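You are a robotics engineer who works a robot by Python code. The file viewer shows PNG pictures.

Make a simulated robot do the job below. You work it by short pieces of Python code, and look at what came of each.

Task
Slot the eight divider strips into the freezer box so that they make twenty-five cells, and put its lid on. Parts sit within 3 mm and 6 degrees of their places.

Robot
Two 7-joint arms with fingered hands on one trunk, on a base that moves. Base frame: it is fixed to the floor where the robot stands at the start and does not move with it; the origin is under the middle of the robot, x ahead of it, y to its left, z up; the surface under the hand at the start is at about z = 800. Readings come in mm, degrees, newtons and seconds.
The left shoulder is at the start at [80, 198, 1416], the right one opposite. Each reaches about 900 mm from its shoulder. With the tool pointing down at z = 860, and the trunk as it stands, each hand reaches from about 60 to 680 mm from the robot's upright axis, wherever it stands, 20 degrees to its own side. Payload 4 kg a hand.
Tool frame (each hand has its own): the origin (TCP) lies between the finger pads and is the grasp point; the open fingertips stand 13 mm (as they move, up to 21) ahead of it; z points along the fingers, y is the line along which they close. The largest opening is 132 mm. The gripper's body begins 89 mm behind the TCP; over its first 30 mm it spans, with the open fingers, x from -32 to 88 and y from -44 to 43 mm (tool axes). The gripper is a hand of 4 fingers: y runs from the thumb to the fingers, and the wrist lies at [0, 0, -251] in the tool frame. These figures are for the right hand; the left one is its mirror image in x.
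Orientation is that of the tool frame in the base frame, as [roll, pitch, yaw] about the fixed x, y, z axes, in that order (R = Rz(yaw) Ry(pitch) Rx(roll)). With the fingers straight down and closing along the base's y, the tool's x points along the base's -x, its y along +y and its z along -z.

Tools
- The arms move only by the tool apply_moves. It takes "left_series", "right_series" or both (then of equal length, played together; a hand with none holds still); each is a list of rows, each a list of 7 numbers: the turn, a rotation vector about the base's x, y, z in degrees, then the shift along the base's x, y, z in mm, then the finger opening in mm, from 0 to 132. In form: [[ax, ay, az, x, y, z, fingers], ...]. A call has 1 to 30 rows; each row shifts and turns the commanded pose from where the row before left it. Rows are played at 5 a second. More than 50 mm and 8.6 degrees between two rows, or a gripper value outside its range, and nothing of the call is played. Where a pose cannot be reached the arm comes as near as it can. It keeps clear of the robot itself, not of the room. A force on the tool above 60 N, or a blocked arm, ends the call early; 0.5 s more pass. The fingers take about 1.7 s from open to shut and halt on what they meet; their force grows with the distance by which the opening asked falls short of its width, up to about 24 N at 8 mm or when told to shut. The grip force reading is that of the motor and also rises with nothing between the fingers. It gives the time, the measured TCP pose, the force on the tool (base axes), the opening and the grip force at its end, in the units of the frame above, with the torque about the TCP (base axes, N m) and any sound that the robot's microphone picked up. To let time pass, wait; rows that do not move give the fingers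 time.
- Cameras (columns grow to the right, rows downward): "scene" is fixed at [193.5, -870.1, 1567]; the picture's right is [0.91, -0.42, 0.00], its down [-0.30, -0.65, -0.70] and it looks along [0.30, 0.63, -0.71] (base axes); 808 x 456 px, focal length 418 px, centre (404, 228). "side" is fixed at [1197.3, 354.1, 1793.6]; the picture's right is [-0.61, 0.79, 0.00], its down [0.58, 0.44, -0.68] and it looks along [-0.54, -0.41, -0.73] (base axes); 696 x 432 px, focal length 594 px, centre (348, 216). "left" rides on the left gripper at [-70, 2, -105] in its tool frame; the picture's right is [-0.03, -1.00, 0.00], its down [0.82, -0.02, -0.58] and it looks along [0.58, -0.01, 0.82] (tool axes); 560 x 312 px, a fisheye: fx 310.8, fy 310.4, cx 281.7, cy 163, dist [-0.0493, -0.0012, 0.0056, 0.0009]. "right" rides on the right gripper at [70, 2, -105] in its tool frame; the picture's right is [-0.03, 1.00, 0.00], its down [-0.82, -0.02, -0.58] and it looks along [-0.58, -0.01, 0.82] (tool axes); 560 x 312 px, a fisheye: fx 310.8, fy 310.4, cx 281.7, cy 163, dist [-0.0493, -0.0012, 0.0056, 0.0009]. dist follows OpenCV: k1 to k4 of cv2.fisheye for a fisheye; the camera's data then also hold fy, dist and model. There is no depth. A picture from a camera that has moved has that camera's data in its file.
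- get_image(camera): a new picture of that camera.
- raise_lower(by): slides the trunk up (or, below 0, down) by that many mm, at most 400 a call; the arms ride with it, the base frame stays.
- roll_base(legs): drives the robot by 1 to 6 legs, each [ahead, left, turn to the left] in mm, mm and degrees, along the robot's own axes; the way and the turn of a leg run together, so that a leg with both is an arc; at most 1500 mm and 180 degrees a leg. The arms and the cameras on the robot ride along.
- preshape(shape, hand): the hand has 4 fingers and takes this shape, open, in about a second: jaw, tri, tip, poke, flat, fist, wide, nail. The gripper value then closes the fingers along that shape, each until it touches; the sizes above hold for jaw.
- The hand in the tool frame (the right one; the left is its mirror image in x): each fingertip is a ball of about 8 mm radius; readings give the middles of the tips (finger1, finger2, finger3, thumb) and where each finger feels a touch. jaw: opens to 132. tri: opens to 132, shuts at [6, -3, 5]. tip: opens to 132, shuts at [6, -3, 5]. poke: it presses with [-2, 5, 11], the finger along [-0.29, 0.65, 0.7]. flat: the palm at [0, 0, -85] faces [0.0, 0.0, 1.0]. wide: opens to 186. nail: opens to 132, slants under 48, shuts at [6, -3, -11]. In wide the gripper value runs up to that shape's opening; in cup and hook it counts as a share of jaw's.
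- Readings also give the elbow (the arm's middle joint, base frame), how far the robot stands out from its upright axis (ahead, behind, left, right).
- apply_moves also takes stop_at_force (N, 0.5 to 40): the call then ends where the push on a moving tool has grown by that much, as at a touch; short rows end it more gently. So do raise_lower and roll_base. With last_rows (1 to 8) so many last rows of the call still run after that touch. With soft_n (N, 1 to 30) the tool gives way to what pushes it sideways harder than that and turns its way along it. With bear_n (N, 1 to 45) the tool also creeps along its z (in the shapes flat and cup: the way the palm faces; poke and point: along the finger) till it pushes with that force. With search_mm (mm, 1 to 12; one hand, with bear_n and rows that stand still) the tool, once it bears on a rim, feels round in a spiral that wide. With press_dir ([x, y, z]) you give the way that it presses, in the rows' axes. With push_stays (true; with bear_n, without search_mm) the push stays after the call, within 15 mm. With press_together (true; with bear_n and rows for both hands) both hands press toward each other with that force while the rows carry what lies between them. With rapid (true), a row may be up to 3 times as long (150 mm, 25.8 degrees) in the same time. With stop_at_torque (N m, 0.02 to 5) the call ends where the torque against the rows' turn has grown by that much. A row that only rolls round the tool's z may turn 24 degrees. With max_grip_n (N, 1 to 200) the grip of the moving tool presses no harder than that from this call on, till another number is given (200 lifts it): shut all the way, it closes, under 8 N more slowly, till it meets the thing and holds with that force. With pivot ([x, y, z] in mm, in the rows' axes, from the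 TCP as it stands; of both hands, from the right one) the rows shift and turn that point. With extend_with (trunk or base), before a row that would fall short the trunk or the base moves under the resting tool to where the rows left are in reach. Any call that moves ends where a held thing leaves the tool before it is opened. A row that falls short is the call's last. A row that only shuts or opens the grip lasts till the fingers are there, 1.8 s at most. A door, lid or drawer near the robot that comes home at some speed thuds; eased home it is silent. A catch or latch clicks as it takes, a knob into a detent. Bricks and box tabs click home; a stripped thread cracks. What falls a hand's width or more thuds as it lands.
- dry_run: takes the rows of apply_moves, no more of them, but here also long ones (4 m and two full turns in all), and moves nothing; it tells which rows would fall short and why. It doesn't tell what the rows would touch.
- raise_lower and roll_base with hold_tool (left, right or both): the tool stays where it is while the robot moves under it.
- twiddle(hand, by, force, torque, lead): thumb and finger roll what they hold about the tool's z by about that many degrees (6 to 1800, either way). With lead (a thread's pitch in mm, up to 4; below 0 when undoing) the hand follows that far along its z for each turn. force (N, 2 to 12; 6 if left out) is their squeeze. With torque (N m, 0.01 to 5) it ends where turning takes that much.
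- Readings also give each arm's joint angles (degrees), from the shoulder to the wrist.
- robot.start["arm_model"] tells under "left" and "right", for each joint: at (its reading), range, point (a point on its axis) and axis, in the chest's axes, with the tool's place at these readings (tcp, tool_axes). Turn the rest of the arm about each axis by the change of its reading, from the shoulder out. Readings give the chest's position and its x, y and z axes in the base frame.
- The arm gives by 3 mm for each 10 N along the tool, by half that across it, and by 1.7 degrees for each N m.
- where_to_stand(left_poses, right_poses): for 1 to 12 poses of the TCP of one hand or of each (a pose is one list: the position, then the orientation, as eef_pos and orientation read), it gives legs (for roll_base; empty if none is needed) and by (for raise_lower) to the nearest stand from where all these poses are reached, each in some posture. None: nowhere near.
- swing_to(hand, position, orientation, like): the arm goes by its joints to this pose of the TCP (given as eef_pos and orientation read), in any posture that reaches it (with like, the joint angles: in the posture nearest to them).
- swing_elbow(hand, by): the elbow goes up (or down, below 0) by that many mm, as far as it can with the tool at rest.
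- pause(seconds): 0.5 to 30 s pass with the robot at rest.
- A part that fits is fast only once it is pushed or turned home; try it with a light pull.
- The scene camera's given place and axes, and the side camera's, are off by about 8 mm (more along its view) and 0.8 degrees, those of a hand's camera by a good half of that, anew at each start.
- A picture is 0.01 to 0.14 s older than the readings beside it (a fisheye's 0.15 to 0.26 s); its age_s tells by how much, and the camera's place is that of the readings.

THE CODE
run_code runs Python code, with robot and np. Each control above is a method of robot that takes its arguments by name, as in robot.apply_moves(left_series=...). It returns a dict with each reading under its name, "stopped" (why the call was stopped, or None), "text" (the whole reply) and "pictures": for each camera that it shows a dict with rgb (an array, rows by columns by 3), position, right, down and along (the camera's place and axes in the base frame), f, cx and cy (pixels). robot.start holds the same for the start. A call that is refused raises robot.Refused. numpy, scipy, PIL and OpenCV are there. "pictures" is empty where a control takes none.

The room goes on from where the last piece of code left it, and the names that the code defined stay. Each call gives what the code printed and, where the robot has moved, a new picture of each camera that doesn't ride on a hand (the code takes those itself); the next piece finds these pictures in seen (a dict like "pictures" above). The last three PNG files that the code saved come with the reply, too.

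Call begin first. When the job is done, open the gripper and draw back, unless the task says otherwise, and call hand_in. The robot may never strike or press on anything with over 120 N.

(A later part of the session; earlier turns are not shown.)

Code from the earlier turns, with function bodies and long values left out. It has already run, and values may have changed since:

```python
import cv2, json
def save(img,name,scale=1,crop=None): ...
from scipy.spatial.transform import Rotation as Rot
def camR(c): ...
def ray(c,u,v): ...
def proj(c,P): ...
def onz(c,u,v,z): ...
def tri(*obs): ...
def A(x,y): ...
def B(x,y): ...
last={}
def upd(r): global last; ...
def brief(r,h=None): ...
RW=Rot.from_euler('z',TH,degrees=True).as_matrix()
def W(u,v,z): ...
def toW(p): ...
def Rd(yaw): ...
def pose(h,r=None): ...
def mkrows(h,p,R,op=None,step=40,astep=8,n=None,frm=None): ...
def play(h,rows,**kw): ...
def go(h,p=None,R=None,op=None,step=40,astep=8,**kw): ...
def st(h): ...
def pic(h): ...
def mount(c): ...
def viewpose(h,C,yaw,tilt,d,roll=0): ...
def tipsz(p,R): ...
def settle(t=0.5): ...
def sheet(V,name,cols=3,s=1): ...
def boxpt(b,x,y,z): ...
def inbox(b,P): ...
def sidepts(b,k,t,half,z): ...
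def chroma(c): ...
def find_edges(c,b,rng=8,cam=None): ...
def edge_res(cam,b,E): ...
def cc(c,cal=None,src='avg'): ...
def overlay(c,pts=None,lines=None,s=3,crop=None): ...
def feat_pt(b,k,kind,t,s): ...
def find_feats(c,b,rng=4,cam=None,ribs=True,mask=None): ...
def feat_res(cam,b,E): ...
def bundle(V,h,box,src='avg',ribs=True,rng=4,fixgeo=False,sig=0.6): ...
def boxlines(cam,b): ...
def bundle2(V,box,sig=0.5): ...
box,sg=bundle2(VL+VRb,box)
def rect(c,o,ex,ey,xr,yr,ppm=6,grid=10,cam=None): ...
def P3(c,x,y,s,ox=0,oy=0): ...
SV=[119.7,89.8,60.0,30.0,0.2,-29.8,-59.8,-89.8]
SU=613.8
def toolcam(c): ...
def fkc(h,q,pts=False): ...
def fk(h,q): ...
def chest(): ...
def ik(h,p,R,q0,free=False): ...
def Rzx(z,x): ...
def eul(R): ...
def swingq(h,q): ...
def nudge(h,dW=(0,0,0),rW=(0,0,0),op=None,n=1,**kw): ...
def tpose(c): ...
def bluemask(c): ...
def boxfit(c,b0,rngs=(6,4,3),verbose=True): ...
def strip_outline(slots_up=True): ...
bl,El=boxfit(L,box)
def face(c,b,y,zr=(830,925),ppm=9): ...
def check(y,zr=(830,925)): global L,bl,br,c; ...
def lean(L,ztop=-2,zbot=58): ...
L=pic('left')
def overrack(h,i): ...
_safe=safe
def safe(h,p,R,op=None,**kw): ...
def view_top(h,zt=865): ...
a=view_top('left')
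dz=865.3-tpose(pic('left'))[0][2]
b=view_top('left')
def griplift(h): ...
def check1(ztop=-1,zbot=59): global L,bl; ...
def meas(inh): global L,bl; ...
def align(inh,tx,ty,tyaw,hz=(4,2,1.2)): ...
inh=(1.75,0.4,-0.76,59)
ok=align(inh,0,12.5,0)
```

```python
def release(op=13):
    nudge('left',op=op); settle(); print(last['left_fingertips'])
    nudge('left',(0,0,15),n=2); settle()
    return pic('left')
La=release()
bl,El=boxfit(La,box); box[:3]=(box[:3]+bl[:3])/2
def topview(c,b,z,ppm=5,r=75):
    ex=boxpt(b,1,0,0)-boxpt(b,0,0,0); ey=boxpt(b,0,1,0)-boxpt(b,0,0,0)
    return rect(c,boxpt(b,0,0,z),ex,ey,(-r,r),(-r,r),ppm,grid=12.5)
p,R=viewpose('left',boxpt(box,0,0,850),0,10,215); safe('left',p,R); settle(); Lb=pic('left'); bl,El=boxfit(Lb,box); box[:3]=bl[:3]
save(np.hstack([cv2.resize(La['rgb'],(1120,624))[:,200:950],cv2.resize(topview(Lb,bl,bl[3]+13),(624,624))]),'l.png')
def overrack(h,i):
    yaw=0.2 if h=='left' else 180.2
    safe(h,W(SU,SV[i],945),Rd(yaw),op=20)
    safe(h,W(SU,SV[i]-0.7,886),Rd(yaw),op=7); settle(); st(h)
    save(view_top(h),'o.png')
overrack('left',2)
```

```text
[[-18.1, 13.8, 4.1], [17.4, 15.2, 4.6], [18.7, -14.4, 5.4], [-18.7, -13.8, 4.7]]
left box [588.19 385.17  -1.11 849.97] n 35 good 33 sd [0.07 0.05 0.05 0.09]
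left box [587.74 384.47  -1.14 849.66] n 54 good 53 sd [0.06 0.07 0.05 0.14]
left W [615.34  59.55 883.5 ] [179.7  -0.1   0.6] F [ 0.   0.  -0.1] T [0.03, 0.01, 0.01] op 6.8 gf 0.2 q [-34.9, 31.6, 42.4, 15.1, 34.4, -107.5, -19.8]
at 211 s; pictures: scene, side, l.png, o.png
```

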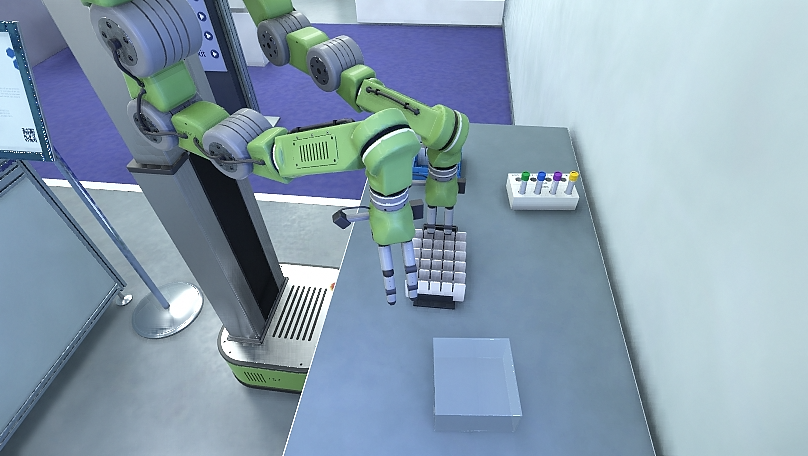

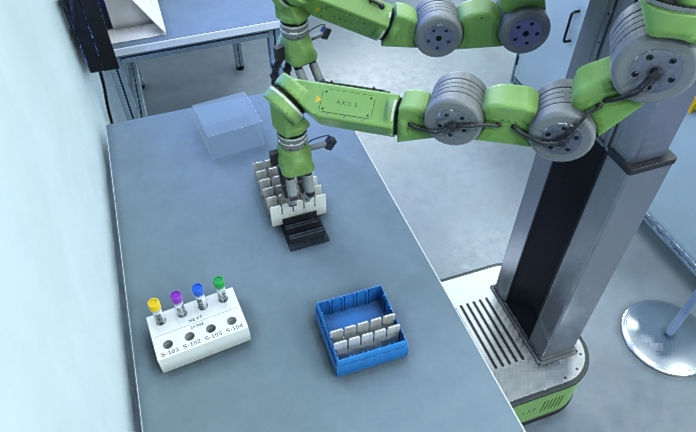

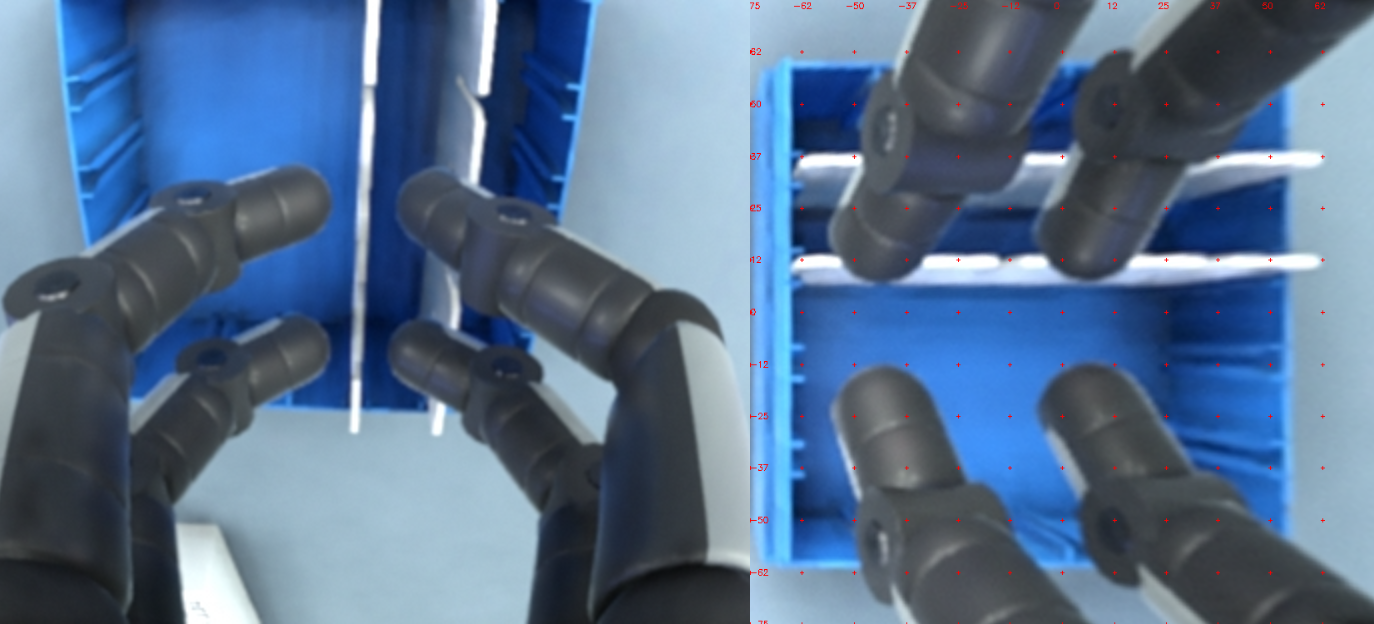

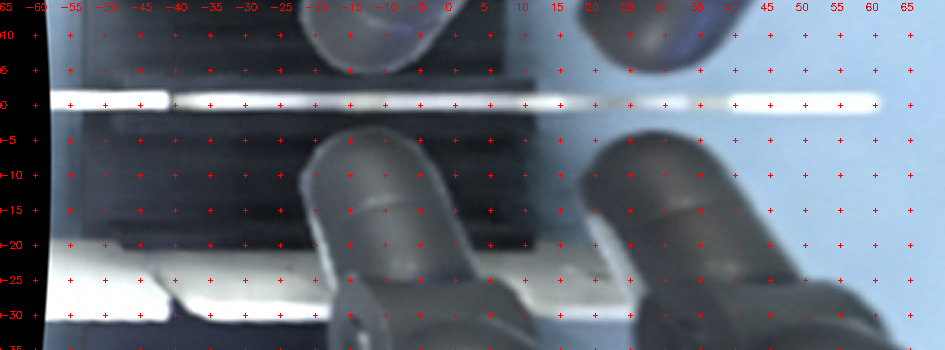

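```python
def down_grip(h,dxy=(0,0),z=865.3):
    dz=z-tpose(pic(h))[0][2]
    r=nudge(h,(dxy[0],dxy[1],dz),n=4,stop_at_force=3); settle(); st(h)
    if r['stopped']: raise RuntimeError('stopped')
    griplift(h)
down_grip('left')
safe('left',boxpt(box,0,-12.5,950.),Rd(box[2]))
safe('left',boxpt(box,0,-12.5,916.),Rd(box[2])); check1()
```

```text
left W [613.84  61.31 866.3 ] [179.7  -0.1   0.6] F [ 0.36 -0.36 -0.2 ] T [0.0, 0.0, -0.03] op 6.8 gf 0.1 q [-34.8, 31.9, 39.5, 15.5, 33.0, -104.5, -21.4]
[[-17.3, 0.9, 3.4], [17.7, 1.0, 3.5], [18.6, -1.1, 4.2], [-17.5, -0.8, 4.8]] 23.7
left W [616.66  63.39 951.7 ] [179.7  -0.1   0.6] F [ 1.03  0.07 -0.1 ] T [-0.02, -0.02, 0.04] op 0.4 gf 23.2 q [-34.7, 30.3, 52.0, 14.4, 40.1, -118.4, -14.4]
left box [589.06 385.03  -1.1  849.18] n 32 good 32 sd [0.07 0.05 0.05 0.12]
tool in box [ -1.17 -12.64 915.34] rpy rel [179.97  -0.15  -0.02]  point 59 below [ -1.02 -12.67]
at 222 s; pictures: scene, side, l.png
```

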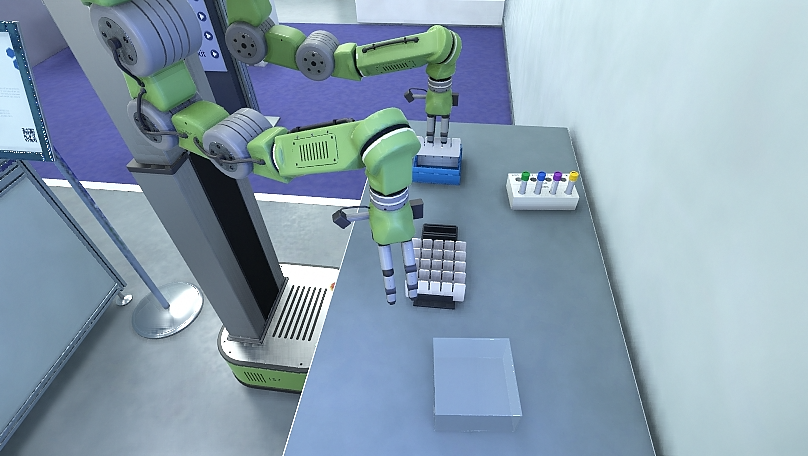

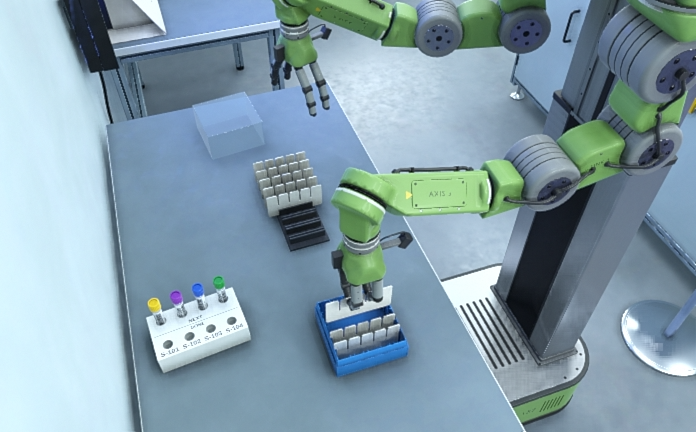

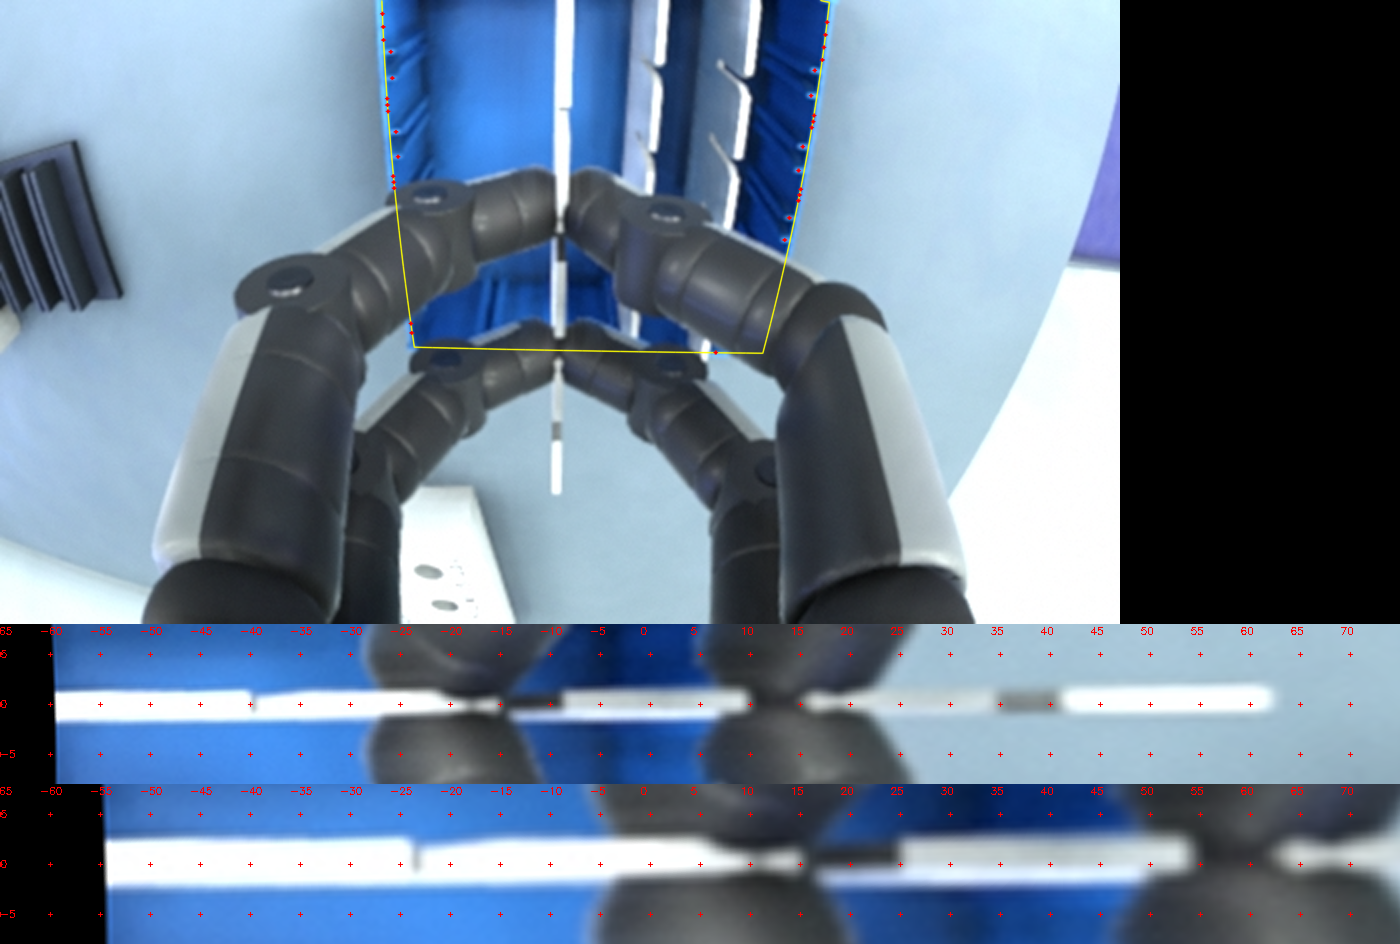

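```python
def insert(inh,tx,ty,tyaw,depth=-38.5):
    ok=align(inh,tx,ty,tyaw); print('aligned',ok)
    if not ok: return False
    r=nudge('left',(0,0,-12),n=6,stop_at_force=3); q,yaw=meas(inh); st('left')
    if r['stopped']: return False
    r=nudge('left',(0.6*(tx-q[0]),0.6*(ty-q[1]),depth-q[2]),n=9,stop_at_force=3); q,yaw=meas(inh); st('left')
    return not r['stopped']
def overview():
    global Lb,bl
    p,R=viewpose('left',boxpt(box,0,0,850),0,12,200); safe('left',p,R,op=110); settle(); Lb=pic('left'); bl,El=boxfit(Lb,box); box[:3]=bl[:3]
    save(topview(Lb,bl,bl[3]+13),'l.png')
if insert((0.6,-0.8,0.27,59),0,-12.5,0):
    release(); overview(); overrack('left',3)
else: save(L['rgb'],'l.png',2)
```

```text
strip bottom in box [ -0.09 -13.41   6.89] yaw 0.26 box [589.21 385.03  -1.1  850.01] 32
strip bottom in box [  0.64 -11.96   3.08] yaw 0.32 box [588.66 384.37  -1.17 849.31] 33
strip bottom in box [  0.41 -12.14   1.48] yaw -0.19 box [588.87 384.26  -1.07 849.19] 33
aligned True
strip bottom in box [ -0.44 -11.32 -10.73] yaw -0.12 box [588.21 384.79  -1.21 849.35] 36
left W [587.04 373.95 897.3 ] [180.   -0.1  -1.5] F [-0.36  0.36  0.7 ] T [-0.05, 0.02, -0.01] op 0.4 gf 23.6 q [-1.6, -13.3, 75.9, 39.1, 45.0, -126.8, -44.7]
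strip bottom in box [ -0.06 -12.34 -38.55] yaw -0.24 box [587.98 385.23  -1.02 849.86] 39
left W [587.47 373.28 870.4 ] [180.   -0.1  -1.5] F [ 0.25 -0.2  -0.3 ] T [-0.02, -0.03, 0.0] op 0.4 gf 24.2 q [-1.7, -12.4, 71.3, 39.6, 41.9, -121.8, -47.6]
[[-18.3, 14.9, 5.5], [17.9, 13.5, 4.1], [18.4, -12.5, 4.7], [-18.7, -13.6, 4.9]]
left box [588.22 384.85  -1.04 850.32] n 94 good 93 sd [0.04 0.04 0.03 0.09]
left W [614.    29.11 882.8 ] [179.9  -0.2   0.2] F [-0.16  0.25  0.1 ] T [-0.01, -0.03, 0.01] op 7.4 gf 0.0 q [-37.6, 39.3, 34.5, 14.1, 33.5, -106.1, -18.2]
at 241 s; pictures: scene, side, l.png, o.png
```

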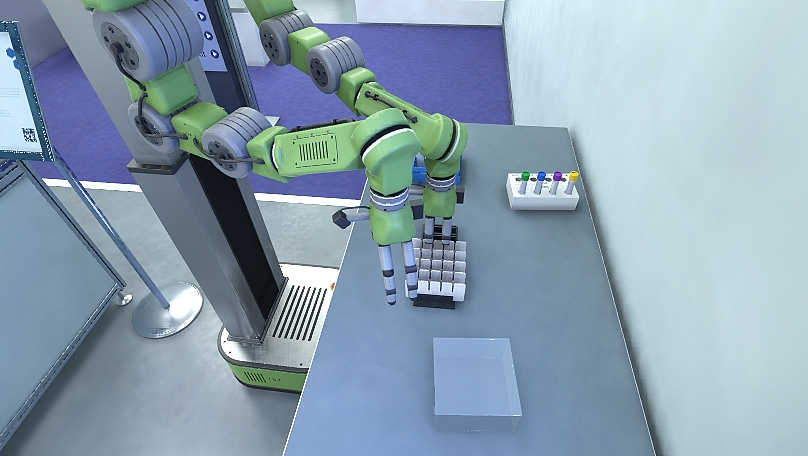

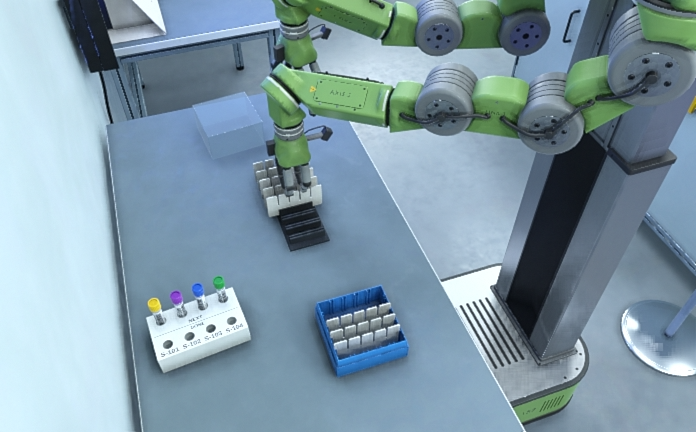

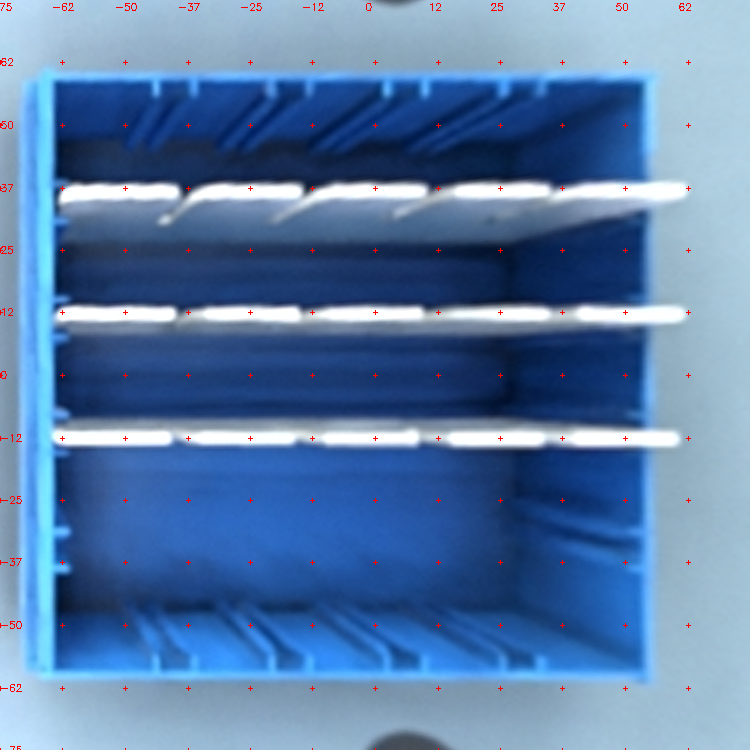

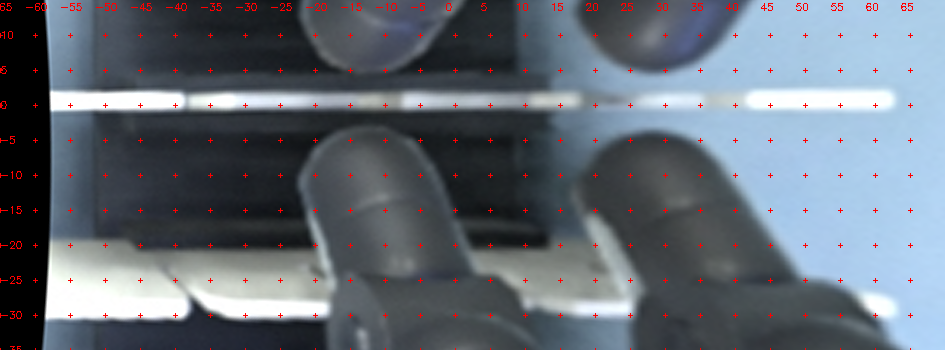

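```python
down_grip('left',(1.0,0))
safe('left',boxpt(box,0,-37.5,950.),Rd(box[2]))
safe('left',boxpt(box,0,-37.5,916.),Rd(box[2])); check1()
```

```text
left W [613.35  29.75 866.5 ] [179.9  -0.2   0.2] F [ 0.3  -0.28  1.  ] T [0.0, -0.01, -0.01] op 7.4 gf 0.0 q [-37.5, 40.3, 30.9, 15.3, 32.6, -104.1, -19.2]
[[-17.5, 1.4, 4.9], [17.8, 1.1, 3.5], [18.4, -0.6, 4.6], [-17.7, -0.8, 4.6]] 23.9
left W [613.32  29.61 950.3 ] [179.8  -0.2   0.2] F [-0.45 -0.41  1.  ] T [-0.01, 0.02, -0.01] op 0.0 gf 23.7 q [-37.6, 37.6, 43.4, 16.2, 40.6, -119.5, -11.1]
left box [589.21 385.05  -1.13 849.32] n 36 good 34 sd [0.08 0.06 0.05 0.13]
tool in box [ -0.47 -37.53 914.47] rpy rel [179.97  -0.02  -0.03]  point 59 below [ -0.44 -37.56]
at 251 s; pictures: scene, side, l.png
```

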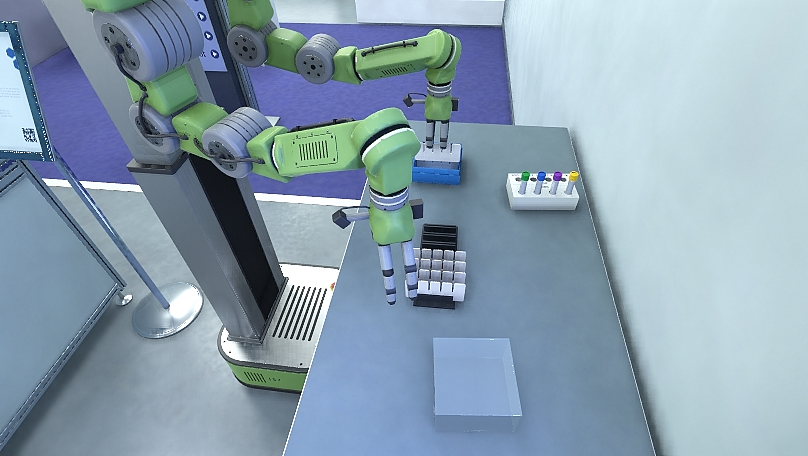

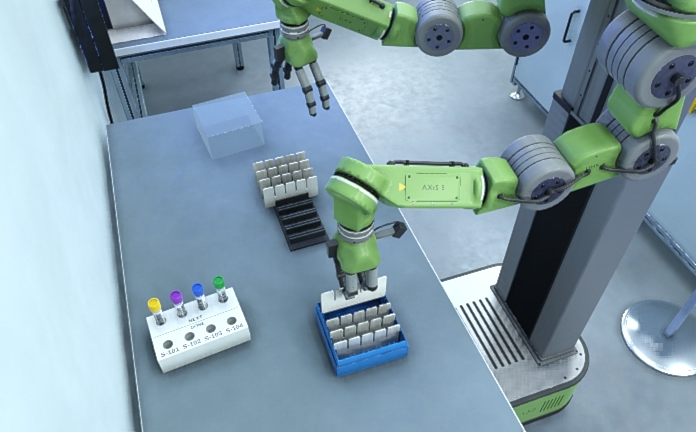

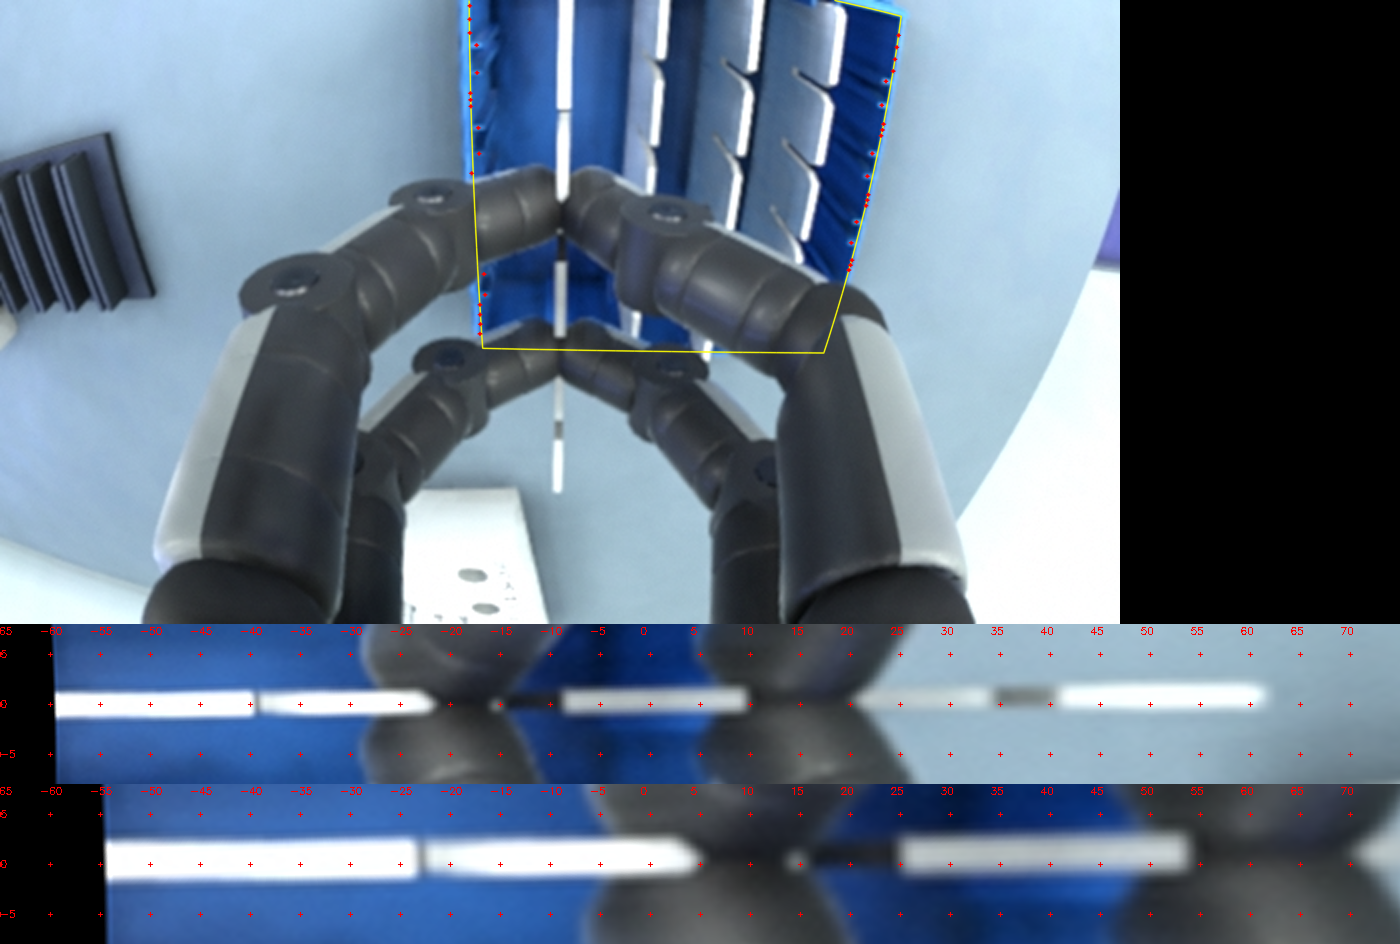

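```python
if insert((1.6,0.6,0.45,60.5),0,-37.5,0,depth=-39.5):
    release(); overview(); safe('left',W(560,480,980),Rd(0)); overrack('right',4)
else: save(L['rgb'],'l.png',2)
```

```text
strip bottom in box [  1.62 -37.21   4.7 ] yaw 0.39 box [588.72 385.31  -1.14 849.1 ] 37
strip bottom in box [  1.29 -36.18   4.08] yaw -0.19 box [588.28 385.19  -1.04 849.47] 36
strip bottom in box [ -0.62 -37.7    1.76] yaw -0.16 box [589.06 384.23  -1.08 851.09] 36
strip bottom in box [  0.21 -37.16   2.07] yaw 0.33 box [588.41 384.54  -1.05 850.65] 37
aligned True
strip bottom in box [  0.53 -37.55 -10.55] yaw 0.35 box [588.35 384.44  -1.09 850.15] 40
left W [586.51 345.94 900.  ] [180.    0.1  -1.2] F [ 0.21 -0.7   0.8 ] T [0.01, -0.04, -0.01] op 0.0 gf 23.8 q [-5.2, -12.7, 76.8, 38.8, 46.4, -129.0, -39.3]
strip bottom in box [  0.58 -37.3  -39.34] yaw 0.30 box [587.6  384.81  -1.05 849.72] 46
left W [585.38 346.76 871.2 ] [180.    0.1  -1.2] F [-0.63  0.78 -0.4 ] T [-0.01, 0.03, 0.01] op 0.0 gf 24.5 q [-5.2, -12.0, 72.0, 39.6, 43.2, -123.8, -42.5]
[[-18.4, 14.7, 5.0], [18.0, 14.3, 5.2], [17.7, -15.3, 4.3], [-18.9, -14.1, 4.3]]
left box [587.82 385.33  -1.06 849.37] n 93 good 92 sd [0.04 0.04 0.03 0.09]
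right W [611.12  -1.15 883.6 ] [179.8  -0.1 180. ] F [-0.3   0.64  0.5 ] T [-0.04, -0.03, 0.02] op 6.3 gf 0.1 q [-0.8, -4.7, 72.3, 29.7, 41.5, -120.4, -48.4]
at 271 s; pictures: scene, side, l.png, o.png
```

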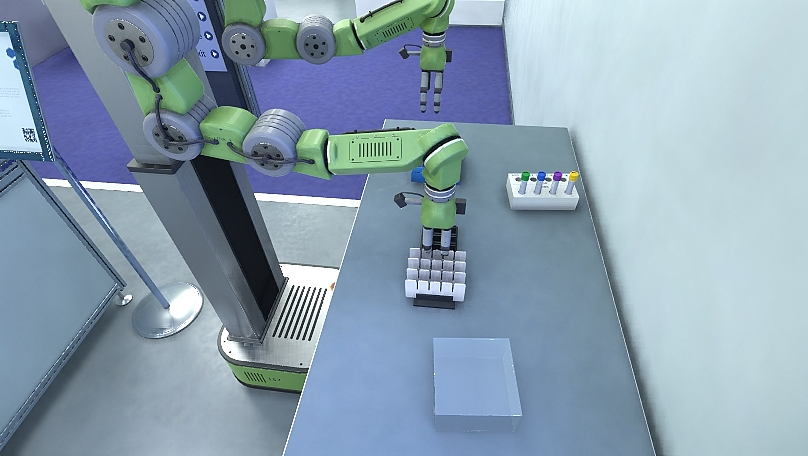

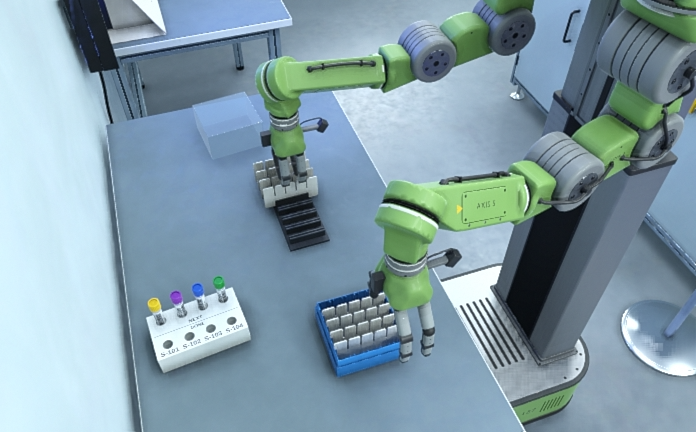

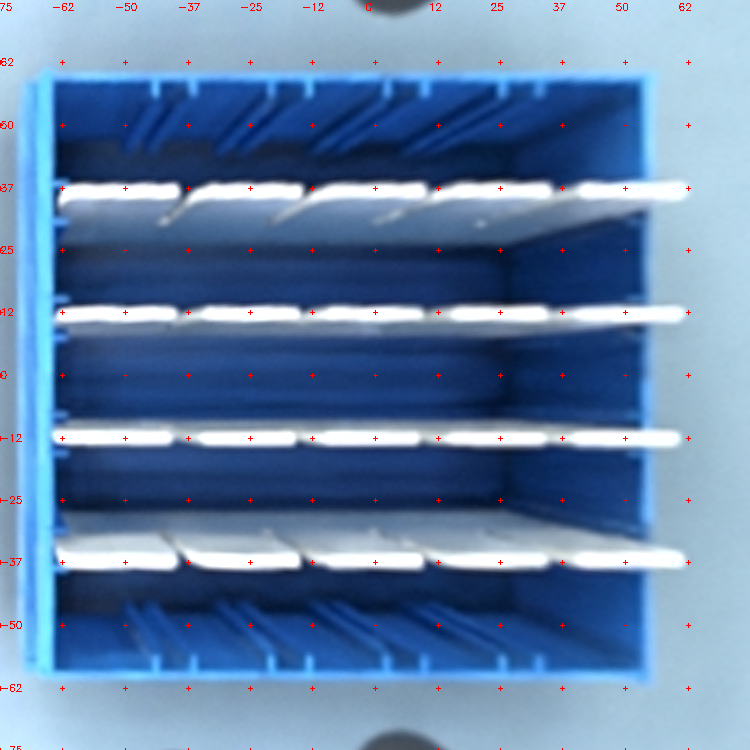

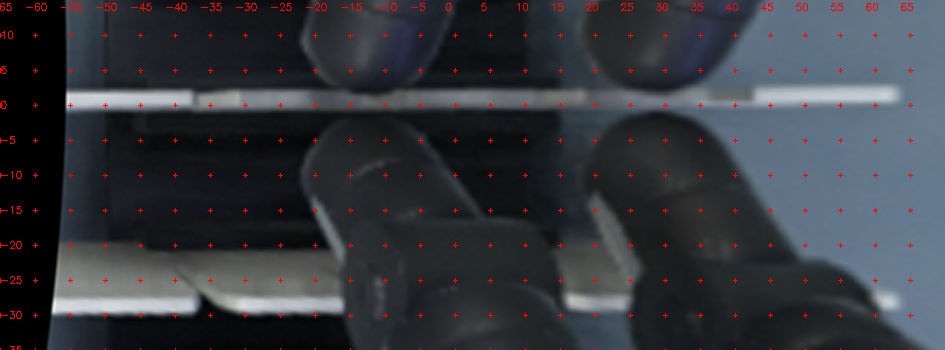

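```python
nudge('right',(0,0,0),op=20); nudge('right',(2.3,0.5,-1),(0,0,0.4),op=8); settle(); st('right'); print(last['right_fingertips'])
a=view_top('right')
save(a,'o.png')
HC=np.array([570,190,1045.])
RH_R=Rzx([0,1,0],[0,0,1]); RH_L=Rzx([0,-1,0],[0,0,-1])
for h,p,R in(('right',W(*(HC+[0,-28,0])),RH_R),('left',W(*(HC+[0,28,0])),RH_L),('left',W(588,385,915),Rd(90))):
    print(h,*ik(h,p,R,np.array([0,0,45,60,120,-120,45.])))
```

```text
right W [616.51   0.09 883.  ] [ 179.7   -0.4 -179.6] F [0.67 0.08 0.3 ] T [-0.03, 0.0, -0.02] op 7.5 gf 0.1 q [-0.9, -3.6, 71.6, 29.2, 41.4, -120.2, -48.8]
[[17.7, 11.1, 5.0], [-18.3, 11.0, 4.3], [-17.8, -11.8, 5.0], [18.4, -11.9, 4.8]]
right [  10.9    -2.92   41.02   56.78  135.71 -126.36   49.68] 0.0001227821864694009
left [  11.1    -3.72   41.34   57.51  135.11 -125.54   49.39] 8.264607844587361e-05
left [  -0.28   -1.62   49.25   65.85   61.67 -149.88   62.33] 0.00035603290276900576
at 273 s; pictures: scene, side, o.png
```

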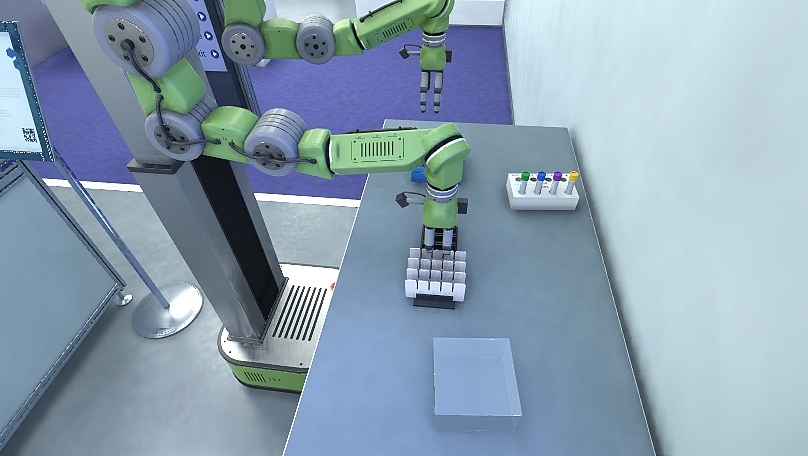

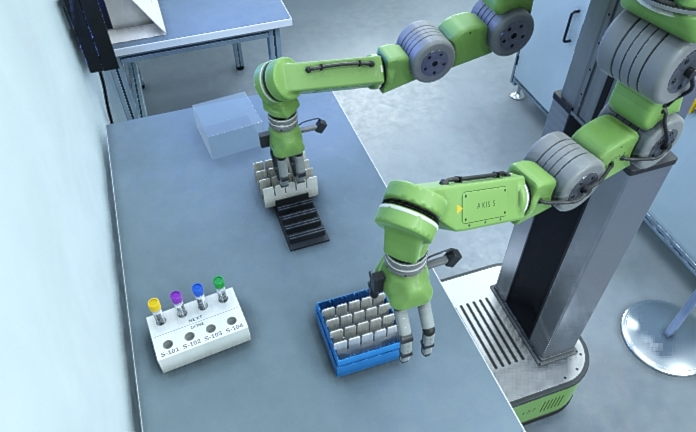

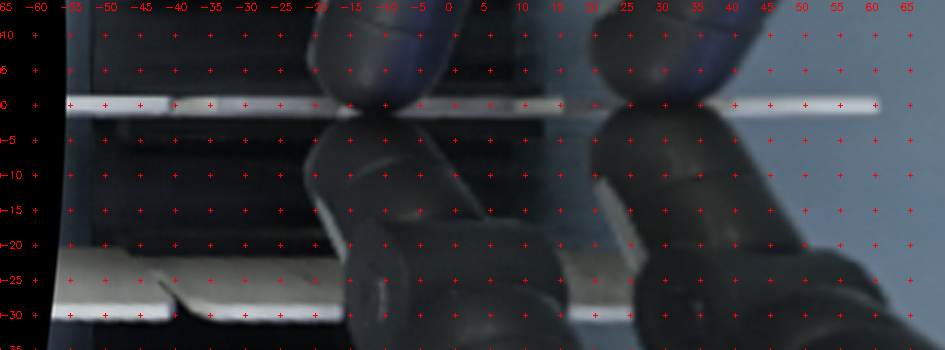

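```python
settle(1.0); st('right'); print(last['right_fingertips'])
c=pic('right'); a=c['rgb']
nudge('right',op=12); settle(1.0); st('right'); print(last['right_fingertips'])
c2=pic('right')
save(np.vstack([a,c2['rgb']]),'o.png',2)
```

```text
right W [616.51   0.09 883.  ] [ 179.7   -0.3 -179.6] F [-0.19  0.11  0.2 ] T [0.0, 0.04, -0.01] op 7.9 gf 0.1 q [-0.9, -3.6, 71.6, 29.3, 41.4, -120.2, -48.8]
[[17.9, 11.9, 5.6], [-18.3, 11.0, 4.3], [-18.2, -11.9, 4.5], [18.4, -11.9, 4.8]]
right W [616.51   0.09 883.  ] [ 179.7   -0.3 -179.6] F [-0.58  0.34  0.  ] T [-0.03, 0.01, 0.03] op 12.0 gf 0.1 q [-0.9, -3.6, 71.6, 29.3, 41.4, -120.2, -48.8]
[[18.4, 13.6, 4.4], [-17.6, 14.5, 5.4], [-18.3, -13.6, 5.3], [17.9, -13.7, 5.1]]
at 275 s; pictures: scene, side, o.png
```

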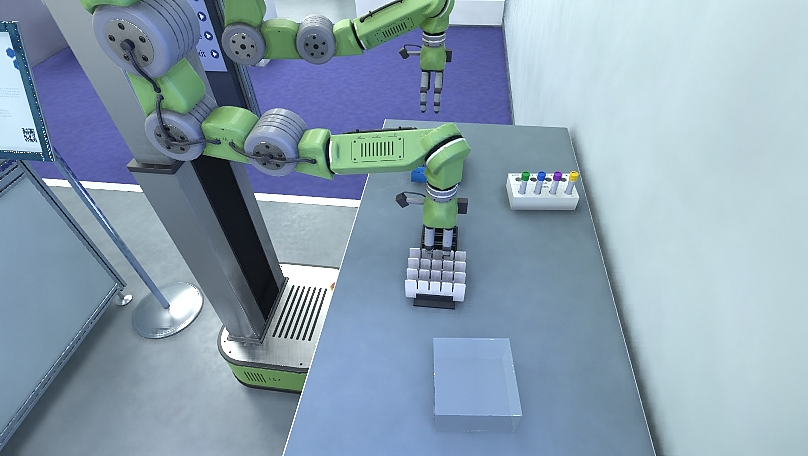

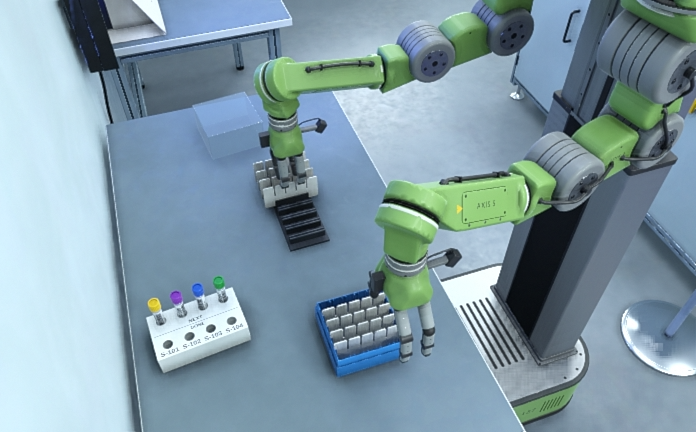

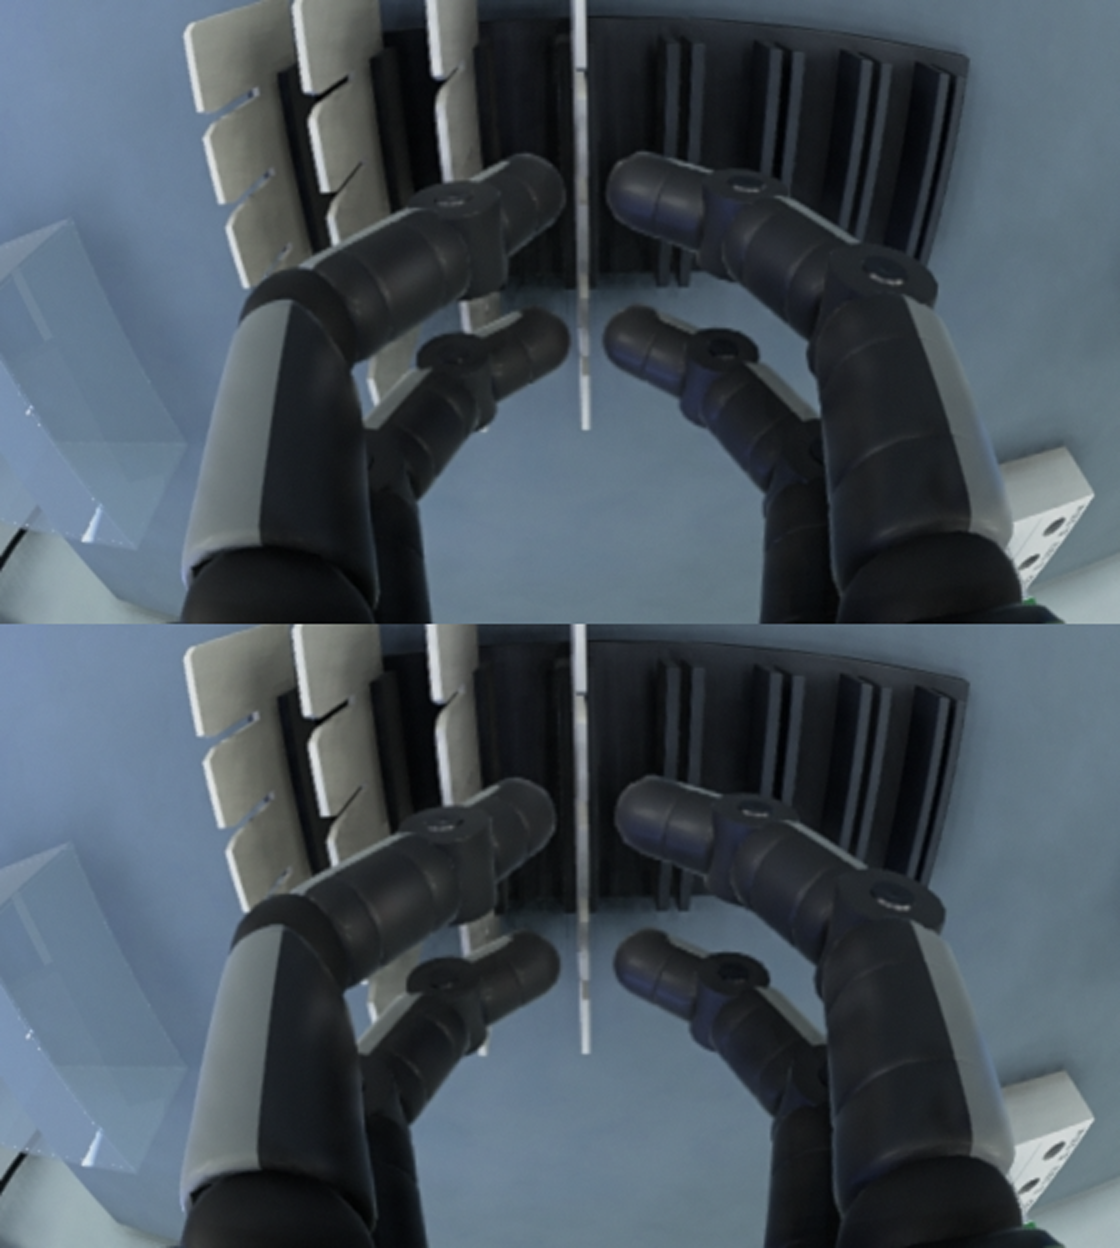

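```python
nudge('right',op=7.5); settle(1.0); print(last['right_fingertips'])
down_grip('right',(0,0),864.8)
def to_pass_right():
    safe('right',W(590,-20,1000),Rd(90),astep=6); st('right')
    safe('right',W(*(HC+[0,-28,0])),RH_R,astep=6); settle(); st('right')
def to_pass_left():
    safe('left',W(570,470,1000),Rd(90),op=24); st('left')
    safe('left',W(*(HC+[0,100,0])),RH_L); settle(); st('left')
to_pass_right(); to_pass_left()
L=pic('left'); c=pic('right')
save(np.vstack([L['rgb'],c['rgb']]),'l.png',2)
```

```text
[[18.1, 10.9, 5.6], [-17.4, 11.2, 6.3], [-17.9, -10.7, 6.2], [18.7, -11.5, 4.7]]
right W [617.01   0.06 864.3 ] [ 179.8   -0.3 -179.6] F [0.04 0.86 1.9 ] T [-0.05, -0.01, 0.02] op 6.4 gf 0.1 q [-0.9, -2.8, 68.3, 29.6, 39.4, -116.8, -50.8]
[[18.1, 1.6, 3.5], [-18.2, 1.1, 5.2], [-18.1, -0.7, 3.8], [18.6, 0.7, 4.5]] 24.9
right W [617.79   0.69 948.2 ] [ 179.7   -0.3 -179.6] F [0.61 0.16 0.1 ] T [0.0, 0.06, 0.02] op 0.0 gf 23.7 q [-1.0, -3.4, 81.4, 24.8, 46.8, -129.1, -43.3]
right W [ 587.27  -21.16 1000.3 ] [-179.7    0.1   89.8] F [ 0.9 -1.2 -0.4] T [0.02, 0.01, 0.0] op 0.0 gf 24.2 q [1.6, -10.3, 96.6, 24.5, 57.1, -144.2, 55.5]
right W [ 568.27  162.88 1044.9 ] [130.1 -89.7 139.5] F [ 0.5  -0.03 -0.4 ] T [0.0, 0.01, 0.0] op 0.0 gf 24.2 q [10.8, -14.2, 81.8, 14.5, 132.4, -125.4, 35.6]
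left W [ 570.84  468.48 1000.1 ] [180.   -0.2  89.9] F [ 0.05 -0.08  0.6 ] T [0.01, 0.0, 0.0] op 24.2 gf 0.0 q [11.0, -14.6, 96.6, 30.7, 59.7, -147.7, 49.0]
left W [ 569.25  290.62 1044.5 ] [179.2  89.6  88.9] F [ 0.25 -0.2   0.1 ] T [-0.01, -0.01, -0.03] op 24.2 gf 0.0 q [20.5, -7.5, 79.6, 8.4, 141.4, -141.8, 44.9]
at 299 s; pictures: scene, side, l.png
```

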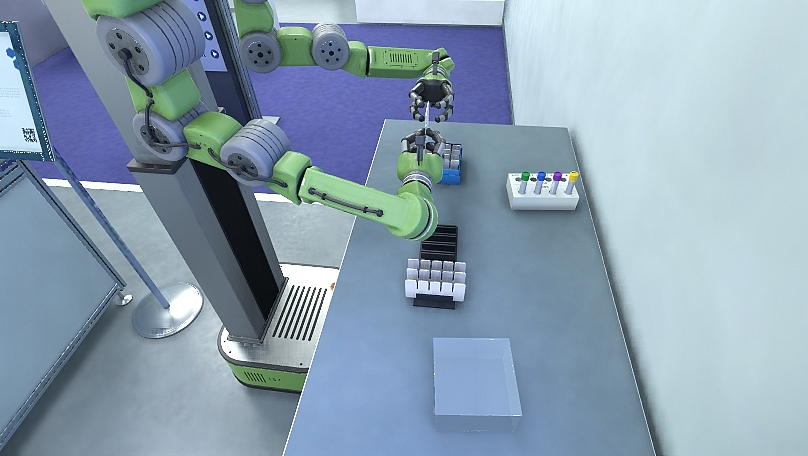

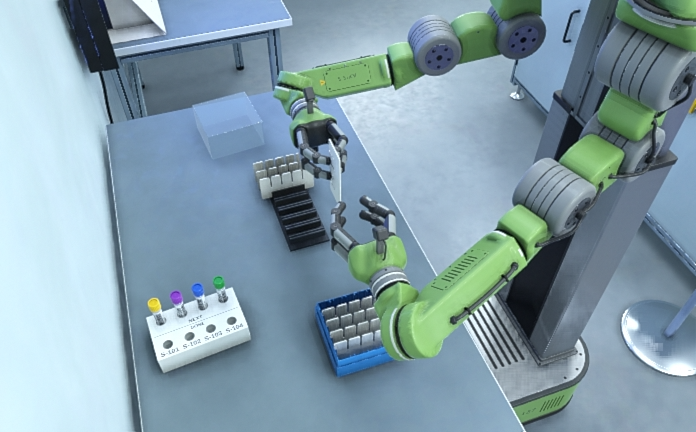

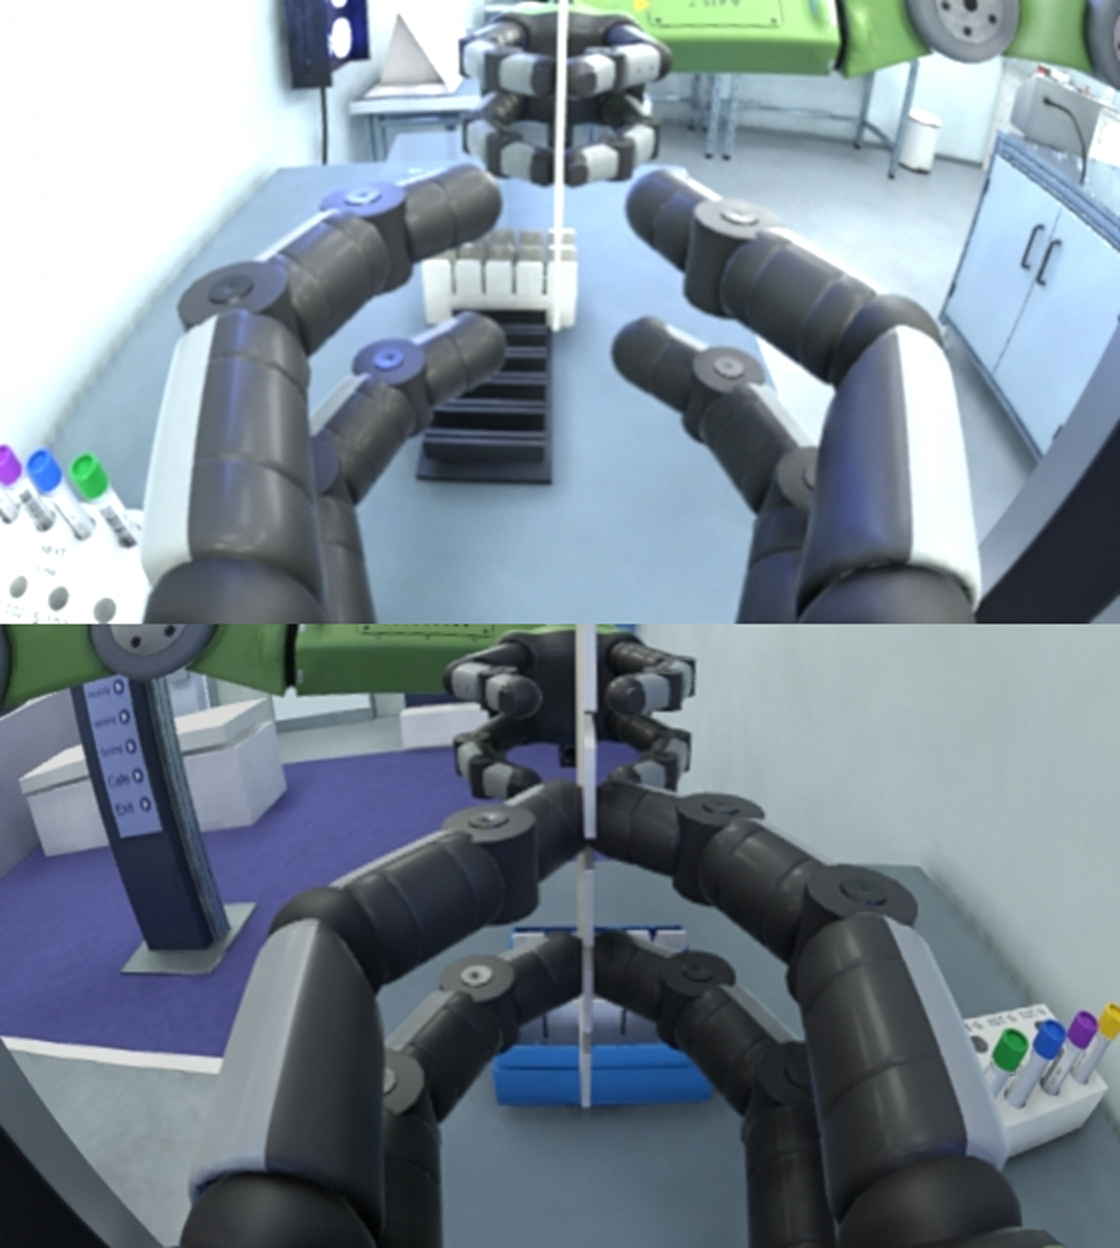

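```python
def pass_target(d=56.0,xo=0.0,yo=0.0):
    pr,Rr_=tpose(pic('right'))
    p=pr+Rr_@[xo,yo,d]
    R=np.c_[-Rr_[:,0],Rr_[:,1],-Rr_[:,2]]
    return p,R
save(lean(c,-1,59),'o2.png')
p,R=pass_target(80); safe('left',p,R); settle(); st('left')
p,R=pass_target(56); rows=mkrows('left',p,R,step=6); print(robot.dry_run(left_series=rows)['text'])
L=pic('left'); pr,Rr_=tpose(pic('right')); pl,Rl=tpose(L); e=(pr+Rr_@[0,0,59]-pl)@Rl; print('edge in left tool',e)
save(lean(L,e[2],e[2]+60),'o.png')
```

```text
left W [ 571.93  243.35 1044.  ] [  5.   89.4 -85.1] F [ 0.59  0.38 -0.5 ] T [0.0, 0.0, 0.02] op 24.2 gf 0.0 q [14.6, -11.3, 79.7, 13.1, 136.5, -131.6, 39.3]
every row is in reach
left fingertips at the last pose, as now bent (base frame): [[610.0, -140.0, 1063.0], [610.0, -140.0, 1027.0], [577.0, -118.0, 1027.0], [577.0, -117.0, 1063.0]]
edge in left tool [ 0.09 -1.69 21.18]
at 301 s; pictures: scene, side, o2.png, o.png
```

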